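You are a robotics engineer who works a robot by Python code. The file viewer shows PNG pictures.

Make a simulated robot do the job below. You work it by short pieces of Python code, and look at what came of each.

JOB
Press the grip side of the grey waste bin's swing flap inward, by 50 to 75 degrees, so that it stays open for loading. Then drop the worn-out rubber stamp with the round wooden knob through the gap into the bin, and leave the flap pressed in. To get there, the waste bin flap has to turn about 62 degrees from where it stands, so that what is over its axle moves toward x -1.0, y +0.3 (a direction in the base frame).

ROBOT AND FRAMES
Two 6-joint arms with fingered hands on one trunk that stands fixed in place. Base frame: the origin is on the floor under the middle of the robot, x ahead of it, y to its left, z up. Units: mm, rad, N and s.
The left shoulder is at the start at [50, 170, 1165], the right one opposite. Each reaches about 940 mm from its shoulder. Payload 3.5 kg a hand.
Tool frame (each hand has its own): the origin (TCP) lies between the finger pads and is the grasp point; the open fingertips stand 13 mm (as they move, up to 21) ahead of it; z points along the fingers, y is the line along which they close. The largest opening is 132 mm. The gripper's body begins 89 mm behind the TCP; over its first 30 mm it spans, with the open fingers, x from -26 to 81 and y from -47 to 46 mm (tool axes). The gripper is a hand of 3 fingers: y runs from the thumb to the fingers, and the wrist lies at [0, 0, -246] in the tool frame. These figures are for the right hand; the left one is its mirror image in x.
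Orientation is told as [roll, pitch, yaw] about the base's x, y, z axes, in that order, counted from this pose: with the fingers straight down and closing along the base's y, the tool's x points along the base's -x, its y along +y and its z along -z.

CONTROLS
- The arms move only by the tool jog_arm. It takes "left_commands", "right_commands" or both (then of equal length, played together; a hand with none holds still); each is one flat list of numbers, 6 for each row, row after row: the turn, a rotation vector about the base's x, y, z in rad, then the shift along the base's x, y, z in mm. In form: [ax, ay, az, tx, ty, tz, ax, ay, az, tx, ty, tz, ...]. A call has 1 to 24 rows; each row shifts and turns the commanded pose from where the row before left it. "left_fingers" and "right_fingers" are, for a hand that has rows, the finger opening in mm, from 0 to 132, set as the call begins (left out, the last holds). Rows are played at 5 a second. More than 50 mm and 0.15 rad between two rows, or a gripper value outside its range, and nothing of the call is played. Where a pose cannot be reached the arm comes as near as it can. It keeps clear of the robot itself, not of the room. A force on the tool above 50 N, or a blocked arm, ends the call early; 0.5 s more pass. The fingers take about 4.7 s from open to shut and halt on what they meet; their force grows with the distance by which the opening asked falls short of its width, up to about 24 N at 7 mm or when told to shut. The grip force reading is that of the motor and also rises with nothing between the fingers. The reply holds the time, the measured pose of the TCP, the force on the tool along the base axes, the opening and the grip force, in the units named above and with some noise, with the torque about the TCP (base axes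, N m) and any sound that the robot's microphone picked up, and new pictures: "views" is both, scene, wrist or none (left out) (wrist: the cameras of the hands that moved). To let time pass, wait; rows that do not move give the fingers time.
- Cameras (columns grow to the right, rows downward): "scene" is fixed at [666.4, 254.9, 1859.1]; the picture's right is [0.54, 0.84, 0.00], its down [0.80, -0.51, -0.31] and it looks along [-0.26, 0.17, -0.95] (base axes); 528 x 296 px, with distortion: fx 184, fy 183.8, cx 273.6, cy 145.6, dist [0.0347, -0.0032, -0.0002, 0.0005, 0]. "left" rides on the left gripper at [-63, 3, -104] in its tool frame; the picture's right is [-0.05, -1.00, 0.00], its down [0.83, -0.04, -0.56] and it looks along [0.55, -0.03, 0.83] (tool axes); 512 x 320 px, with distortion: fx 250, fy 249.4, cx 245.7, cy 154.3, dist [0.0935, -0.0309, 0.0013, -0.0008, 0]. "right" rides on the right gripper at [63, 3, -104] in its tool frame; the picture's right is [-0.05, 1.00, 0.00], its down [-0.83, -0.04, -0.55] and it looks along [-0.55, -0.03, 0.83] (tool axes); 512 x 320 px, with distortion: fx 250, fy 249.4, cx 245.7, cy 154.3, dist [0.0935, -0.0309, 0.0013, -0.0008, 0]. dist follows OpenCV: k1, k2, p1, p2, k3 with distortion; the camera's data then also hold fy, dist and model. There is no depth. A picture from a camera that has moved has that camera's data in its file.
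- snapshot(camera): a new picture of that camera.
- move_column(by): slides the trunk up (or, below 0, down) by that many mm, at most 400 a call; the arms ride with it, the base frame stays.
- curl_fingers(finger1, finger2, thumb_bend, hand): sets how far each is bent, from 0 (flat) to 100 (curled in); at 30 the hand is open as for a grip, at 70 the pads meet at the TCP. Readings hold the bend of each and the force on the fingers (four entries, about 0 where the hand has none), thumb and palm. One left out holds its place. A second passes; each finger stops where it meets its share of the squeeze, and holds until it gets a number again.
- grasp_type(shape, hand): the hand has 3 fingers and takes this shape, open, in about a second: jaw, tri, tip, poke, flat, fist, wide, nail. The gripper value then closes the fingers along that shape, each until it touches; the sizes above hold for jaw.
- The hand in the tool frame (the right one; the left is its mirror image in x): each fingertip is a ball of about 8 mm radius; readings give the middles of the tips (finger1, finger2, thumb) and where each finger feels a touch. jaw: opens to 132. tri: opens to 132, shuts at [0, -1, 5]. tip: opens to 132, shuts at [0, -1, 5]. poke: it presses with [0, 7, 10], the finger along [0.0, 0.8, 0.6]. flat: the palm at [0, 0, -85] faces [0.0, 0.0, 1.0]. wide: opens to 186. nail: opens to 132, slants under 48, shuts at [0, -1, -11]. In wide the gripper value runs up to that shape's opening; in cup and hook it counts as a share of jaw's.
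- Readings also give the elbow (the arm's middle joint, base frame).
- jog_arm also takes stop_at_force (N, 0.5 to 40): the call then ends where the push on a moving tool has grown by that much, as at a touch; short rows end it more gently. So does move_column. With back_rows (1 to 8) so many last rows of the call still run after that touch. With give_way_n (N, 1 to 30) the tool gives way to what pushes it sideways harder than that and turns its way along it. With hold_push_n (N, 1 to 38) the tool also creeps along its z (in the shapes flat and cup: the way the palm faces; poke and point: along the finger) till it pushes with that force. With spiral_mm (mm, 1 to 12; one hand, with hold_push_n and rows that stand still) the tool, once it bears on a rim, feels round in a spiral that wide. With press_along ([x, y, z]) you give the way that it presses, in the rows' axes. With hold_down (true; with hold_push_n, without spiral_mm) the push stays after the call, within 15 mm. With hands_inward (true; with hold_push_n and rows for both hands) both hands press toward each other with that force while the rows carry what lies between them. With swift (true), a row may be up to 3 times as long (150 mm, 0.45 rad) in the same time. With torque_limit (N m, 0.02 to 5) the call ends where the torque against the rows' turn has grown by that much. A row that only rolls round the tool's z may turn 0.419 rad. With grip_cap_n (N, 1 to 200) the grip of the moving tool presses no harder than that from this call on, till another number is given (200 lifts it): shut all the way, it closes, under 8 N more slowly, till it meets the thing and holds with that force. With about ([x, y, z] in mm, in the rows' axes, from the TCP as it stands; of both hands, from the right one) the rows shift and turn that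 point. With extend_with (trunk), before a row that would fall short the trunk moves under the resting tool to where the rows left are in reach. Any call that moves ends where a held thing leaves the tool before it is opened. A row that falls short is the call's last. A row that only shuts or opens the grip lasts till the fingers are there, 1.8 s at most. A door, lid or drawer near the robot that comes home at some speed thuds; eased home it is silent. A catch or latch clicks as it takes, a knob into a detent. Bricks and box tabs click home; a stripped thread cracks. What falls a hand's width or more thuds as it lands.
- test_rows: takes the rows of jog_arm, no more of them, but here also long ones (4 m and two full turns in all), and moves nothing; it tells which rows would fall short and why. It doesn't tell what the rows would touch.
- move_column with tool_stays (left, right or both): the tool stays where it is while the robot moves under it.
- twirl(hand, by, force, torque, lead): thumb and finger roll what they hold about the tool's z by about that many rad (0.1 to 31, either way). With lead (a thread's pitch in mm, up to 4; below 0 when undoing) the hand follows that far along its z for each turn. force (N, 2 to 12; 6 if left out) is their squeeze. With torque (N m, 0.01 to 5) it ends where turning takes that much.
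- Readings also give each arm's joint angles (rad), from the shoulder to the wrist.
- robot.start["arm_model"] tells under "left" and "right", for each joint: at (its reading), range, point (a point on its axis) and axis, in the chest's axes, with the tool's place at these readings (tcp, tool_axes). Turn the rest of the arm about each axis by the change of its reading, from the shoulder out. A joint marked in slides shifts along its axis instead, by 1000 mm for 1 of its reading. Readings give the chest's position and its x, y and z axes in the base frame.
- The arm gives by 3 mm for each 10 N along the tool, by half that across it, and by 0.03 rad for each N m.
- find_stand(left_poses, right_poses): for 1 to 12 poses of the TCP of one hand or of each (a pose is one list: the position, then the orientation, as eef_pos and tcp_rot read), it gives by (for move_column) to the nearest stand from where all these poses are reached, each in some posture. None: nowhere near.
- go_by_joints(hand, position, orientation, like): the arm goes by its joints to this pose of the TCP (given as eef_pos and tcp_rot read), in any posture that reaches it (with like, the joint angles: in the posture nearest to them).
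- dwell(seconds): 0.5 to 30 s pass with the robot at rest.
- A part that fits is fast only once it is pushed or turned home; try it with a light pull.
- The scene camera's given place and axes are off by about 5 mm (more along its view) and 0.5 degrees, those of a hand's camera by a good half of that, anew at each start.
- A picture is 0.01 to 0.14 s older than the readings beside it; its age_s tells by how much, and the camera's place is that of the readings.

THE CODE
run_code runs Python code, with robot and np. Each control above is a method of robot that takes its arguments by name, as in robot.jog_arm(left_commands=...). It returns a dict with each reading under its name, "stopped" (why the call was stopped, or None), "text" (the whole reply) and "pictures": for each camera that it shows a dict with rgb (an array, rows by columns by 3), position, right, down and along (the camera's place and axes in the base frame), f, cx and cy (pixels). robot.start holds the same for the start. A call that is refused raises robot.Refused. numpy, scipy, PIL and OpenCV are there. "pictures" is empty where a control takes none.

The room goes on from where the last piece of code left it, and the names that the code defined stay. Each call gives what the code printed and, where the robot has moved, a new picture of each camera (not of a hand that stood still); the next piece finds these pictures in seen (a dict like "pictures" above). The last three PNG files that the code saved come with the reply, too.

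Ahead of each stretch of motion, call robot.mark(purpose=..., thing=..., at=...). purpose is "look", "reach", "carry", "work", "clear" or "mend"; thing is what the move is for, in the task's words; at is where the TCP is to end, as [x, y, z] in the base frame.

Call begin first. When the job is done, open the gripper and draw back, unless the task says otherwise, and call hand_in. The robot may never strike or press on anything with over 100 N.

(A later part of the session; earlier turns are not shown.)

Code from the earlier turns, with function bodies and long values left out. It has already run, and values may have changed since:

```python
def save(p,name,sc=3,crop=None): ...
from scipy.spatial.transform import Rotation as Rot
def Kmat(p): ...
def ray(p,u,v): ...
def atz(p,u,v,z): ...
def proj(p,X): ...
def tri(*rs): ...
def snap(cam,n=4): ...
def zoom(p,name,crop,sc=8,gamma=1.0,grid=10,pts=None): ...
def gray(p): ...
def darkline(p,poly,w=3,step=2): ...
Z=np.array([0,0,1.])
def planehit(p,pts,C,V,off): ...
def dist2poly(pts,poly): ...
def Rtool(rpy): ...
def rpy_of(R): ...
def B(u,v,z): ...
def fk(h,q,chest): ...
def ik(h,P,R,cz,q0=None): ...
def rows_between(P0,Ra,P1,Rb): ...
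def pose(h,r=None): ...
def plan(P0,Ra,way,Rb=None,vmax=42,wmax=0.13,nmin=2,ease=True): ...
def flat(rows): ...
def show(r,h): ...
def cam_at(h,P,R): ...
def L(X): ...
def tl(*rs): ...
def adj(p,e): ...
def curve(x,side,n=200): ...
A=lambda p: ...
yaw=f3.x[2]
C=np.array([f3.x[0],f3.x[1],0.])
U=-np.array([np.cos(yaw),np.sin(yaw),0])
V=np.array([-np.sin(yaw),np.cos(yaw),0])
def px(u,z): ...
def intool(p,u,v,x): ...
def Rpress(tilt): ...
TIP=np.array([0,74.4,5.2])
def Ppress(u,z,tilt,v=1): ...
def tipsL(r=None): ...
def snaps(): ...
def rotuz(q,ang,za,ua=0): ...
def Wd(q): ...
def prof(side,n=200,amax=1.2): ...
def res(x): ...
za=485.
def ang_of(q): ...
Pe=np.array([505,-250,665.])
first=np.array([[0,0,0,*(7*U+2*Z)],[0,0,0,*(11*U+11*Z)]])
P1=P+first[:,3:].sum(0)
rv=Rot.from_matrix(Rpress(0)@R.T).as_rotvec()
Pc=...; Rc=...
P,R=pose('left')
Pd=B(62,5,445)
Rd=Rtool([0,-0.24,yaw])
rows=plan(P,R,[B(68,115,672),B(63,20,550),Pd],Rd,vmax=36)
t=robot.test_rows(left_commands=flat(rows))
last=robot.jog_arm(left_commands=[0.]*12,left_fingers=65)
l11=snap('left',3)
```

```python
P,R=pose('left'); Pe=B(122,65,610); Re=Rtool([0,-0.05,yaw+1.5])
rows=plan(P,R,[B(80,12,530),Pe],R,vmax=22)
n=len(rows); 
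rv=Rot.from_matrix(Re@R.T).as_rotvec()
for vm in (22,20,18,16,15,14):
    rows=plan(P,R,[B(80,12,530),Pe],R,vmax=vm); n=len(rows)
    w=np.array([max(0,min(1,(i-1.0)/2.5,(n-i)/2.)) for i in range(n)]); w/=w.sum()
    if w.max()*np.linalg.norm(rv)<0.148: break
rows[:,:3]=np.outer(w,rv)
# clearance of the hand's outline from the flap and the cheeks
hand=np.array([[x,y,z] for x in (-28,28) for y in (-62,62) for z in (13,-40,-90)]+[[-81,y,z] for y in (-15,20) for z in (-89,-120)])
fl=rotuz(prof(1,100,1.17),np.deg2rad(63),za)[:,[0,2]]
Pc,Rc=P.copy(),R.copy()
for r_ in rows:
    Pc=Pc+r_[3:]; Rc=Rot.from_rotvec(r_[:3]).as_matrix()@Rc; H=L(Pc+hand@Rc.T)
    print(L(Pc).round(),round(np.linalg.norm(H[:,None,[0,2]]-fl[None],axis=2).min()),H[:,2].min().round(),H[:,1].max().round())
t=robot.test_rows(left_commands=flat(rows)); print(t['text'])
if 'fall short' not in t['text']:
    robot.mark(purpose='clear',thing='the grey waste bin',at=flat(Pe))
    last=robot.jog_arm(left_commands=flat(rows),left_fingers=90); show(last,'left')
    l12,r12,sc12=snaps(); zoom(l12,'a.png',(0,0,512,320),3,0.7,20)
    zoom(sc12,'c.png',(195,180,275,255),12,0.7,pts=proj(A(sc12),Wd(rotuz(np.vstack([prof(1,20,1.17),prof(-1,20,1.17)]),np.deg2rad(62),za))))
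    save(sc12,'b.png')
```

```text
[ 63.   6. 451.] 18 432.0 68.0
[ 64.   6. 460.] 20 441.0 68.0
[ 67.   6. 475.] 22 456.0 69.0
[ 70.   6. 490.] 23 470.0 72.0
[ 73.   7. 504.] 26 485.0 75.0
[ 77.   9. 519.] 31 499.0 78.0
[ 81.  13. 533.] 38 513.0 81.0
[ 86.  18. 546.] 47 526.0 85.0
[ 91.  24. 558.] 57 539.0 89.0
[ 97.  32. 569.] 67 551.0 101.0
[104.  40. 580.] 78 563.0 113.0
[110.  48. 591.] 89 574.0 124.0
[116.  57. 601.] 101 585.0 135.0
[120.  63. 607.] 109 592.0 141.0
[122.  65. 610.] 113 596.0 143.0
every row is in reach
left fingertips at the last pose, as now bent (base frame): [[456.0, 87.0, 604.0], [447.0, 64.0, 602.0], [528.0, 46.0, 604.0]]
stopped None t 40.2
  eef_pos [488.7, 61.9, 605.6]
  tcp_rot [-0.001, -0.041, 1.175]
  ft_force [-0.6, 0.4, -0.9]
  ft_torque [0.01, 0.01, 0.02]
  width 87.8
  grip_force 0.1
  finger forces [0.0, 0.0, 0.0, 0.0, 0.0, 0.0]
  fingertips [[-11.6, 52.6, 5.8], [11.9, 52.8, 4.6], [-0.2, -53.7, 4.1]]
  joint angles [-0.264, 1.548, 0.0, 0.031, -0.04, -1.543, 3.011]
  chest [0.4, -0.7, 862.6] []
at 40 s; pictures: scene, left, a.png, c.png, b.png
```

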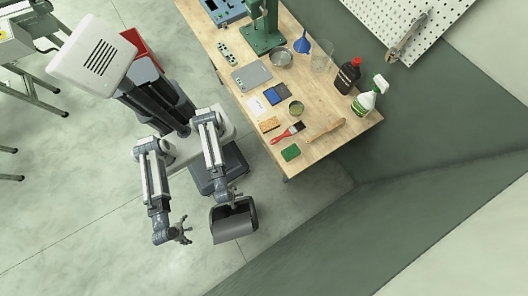

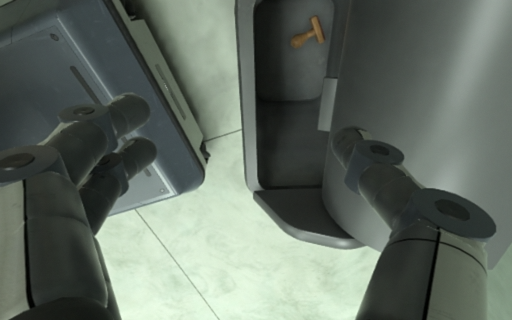

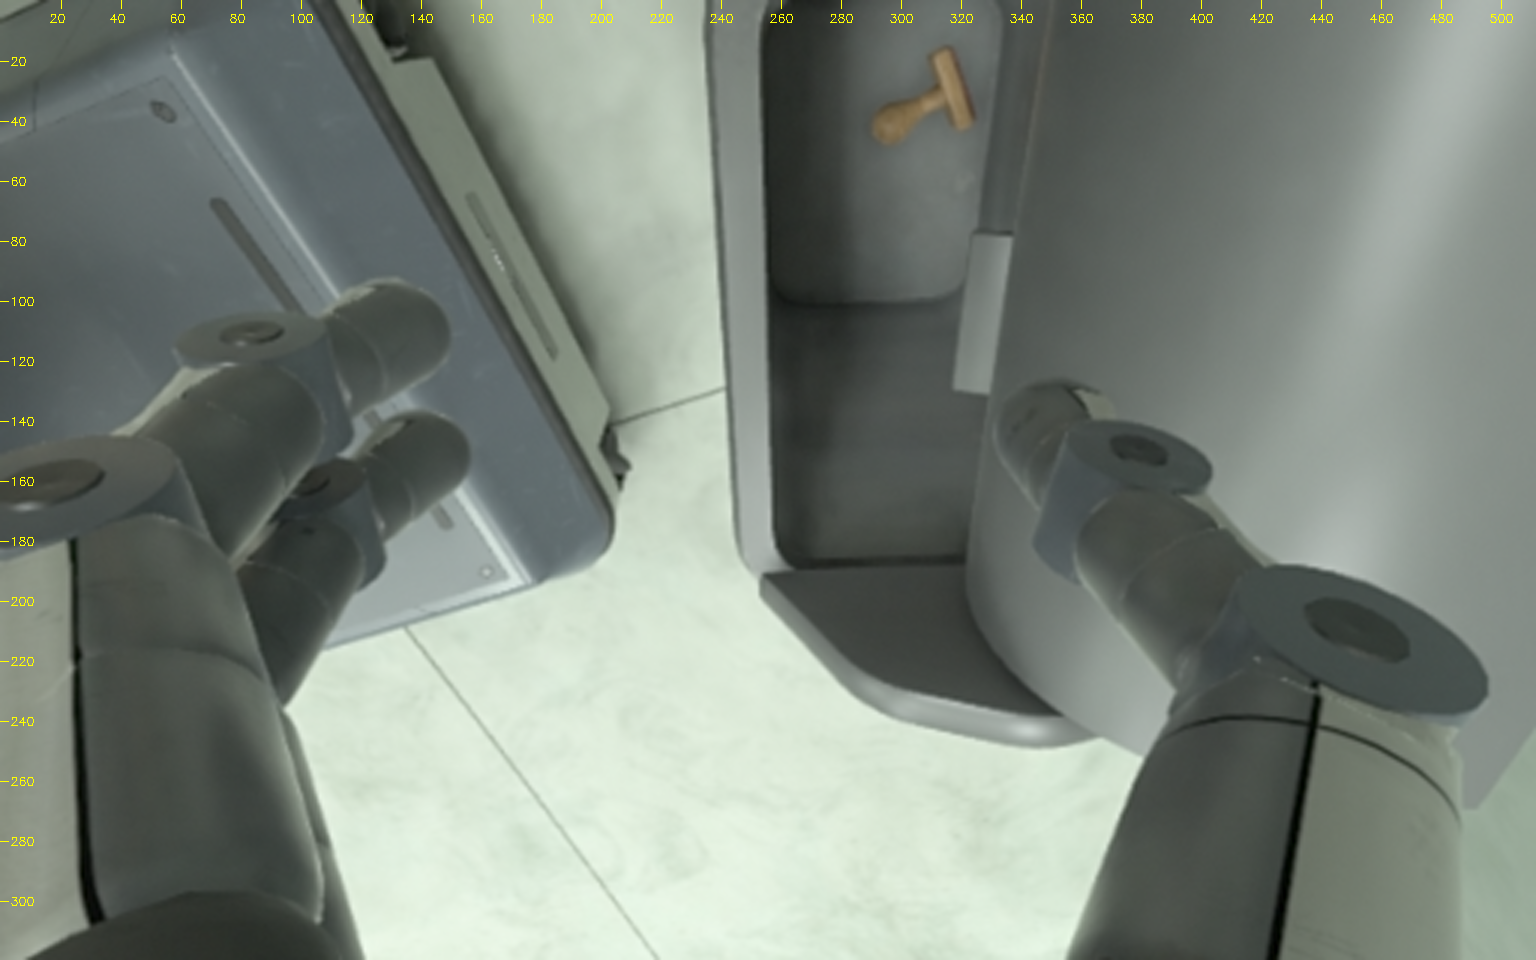

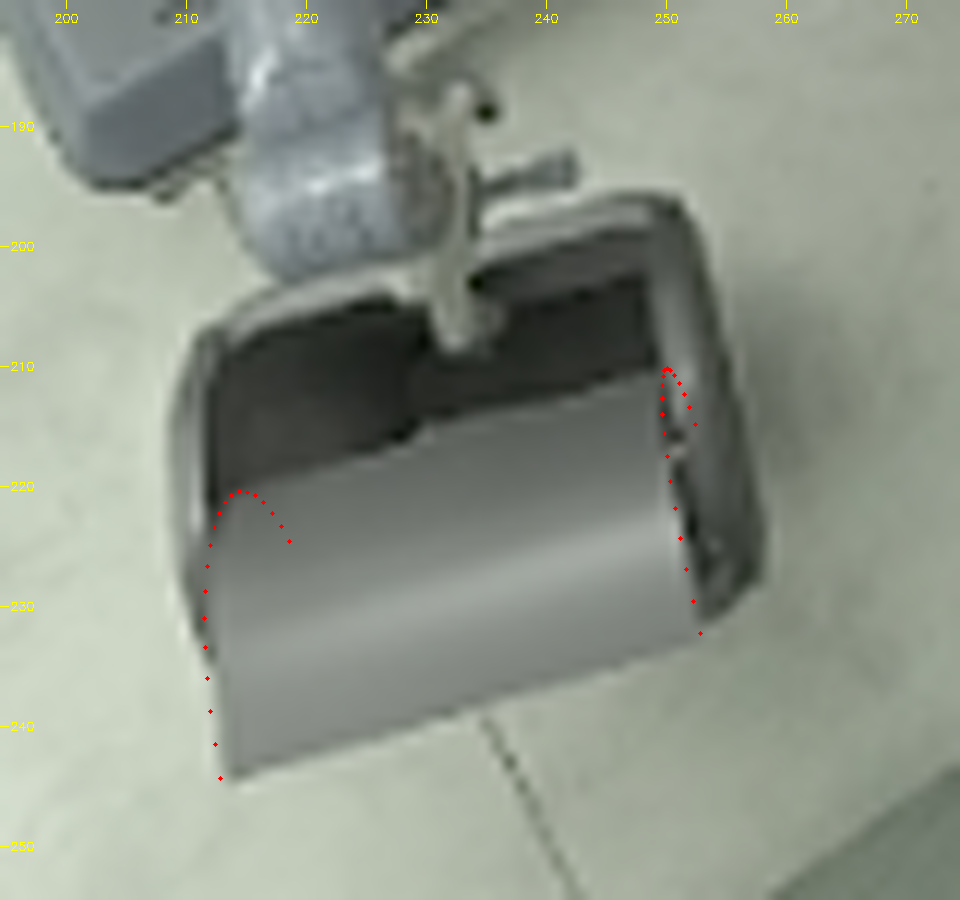

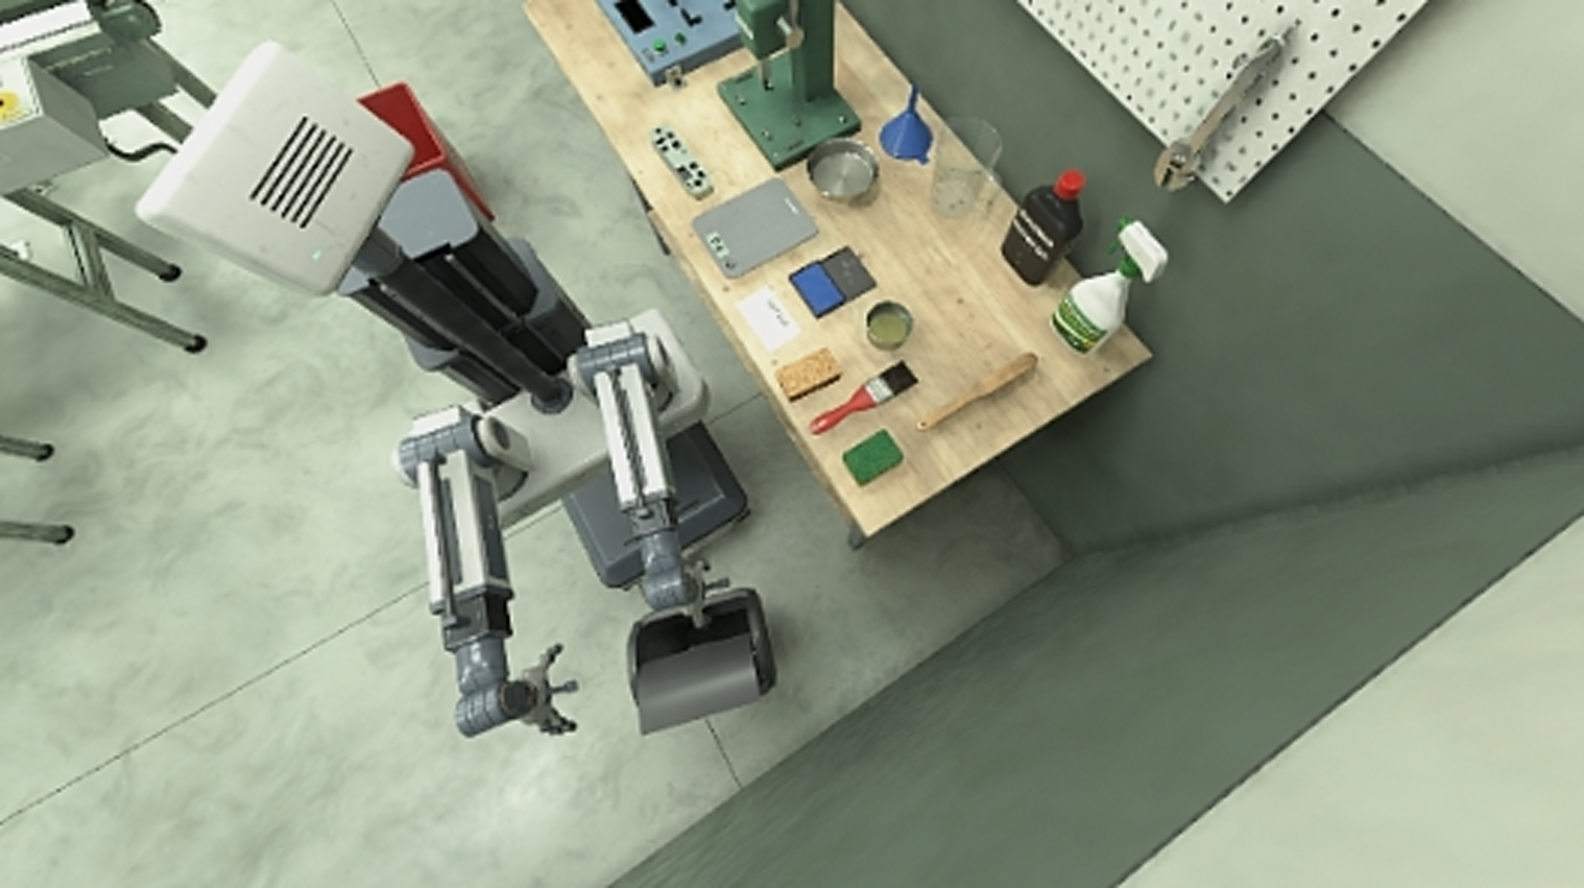

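```python
for v,q in [(36,(324,77.5)),(-35.5,(317.5,129))]:
    X=L(planehit(A(l12),[q],C,V,v))[0]; print(X.round(1),round(ang_of(X)[0]-ang_of([98,0,454.5])[0],1))
X=L(planehit(A(l12),[(491,269)],C,V,-131))[0]; print('far corner',X.round(1),round(np.rad2deg(np.arctan2(X[2]-za,-X[0])-np.arctan2(403-za,107)),1))
```

```text
[ 21.6  36.  380.3] 61.0
[ 23.3 -35.5 384.3] 59.7
far corner [-122.4 -131.   539.5] 61.5
at 40 s; pictures: none, as the robot has not moved
```

Request:
hand_in()

```text
Handed in.
```

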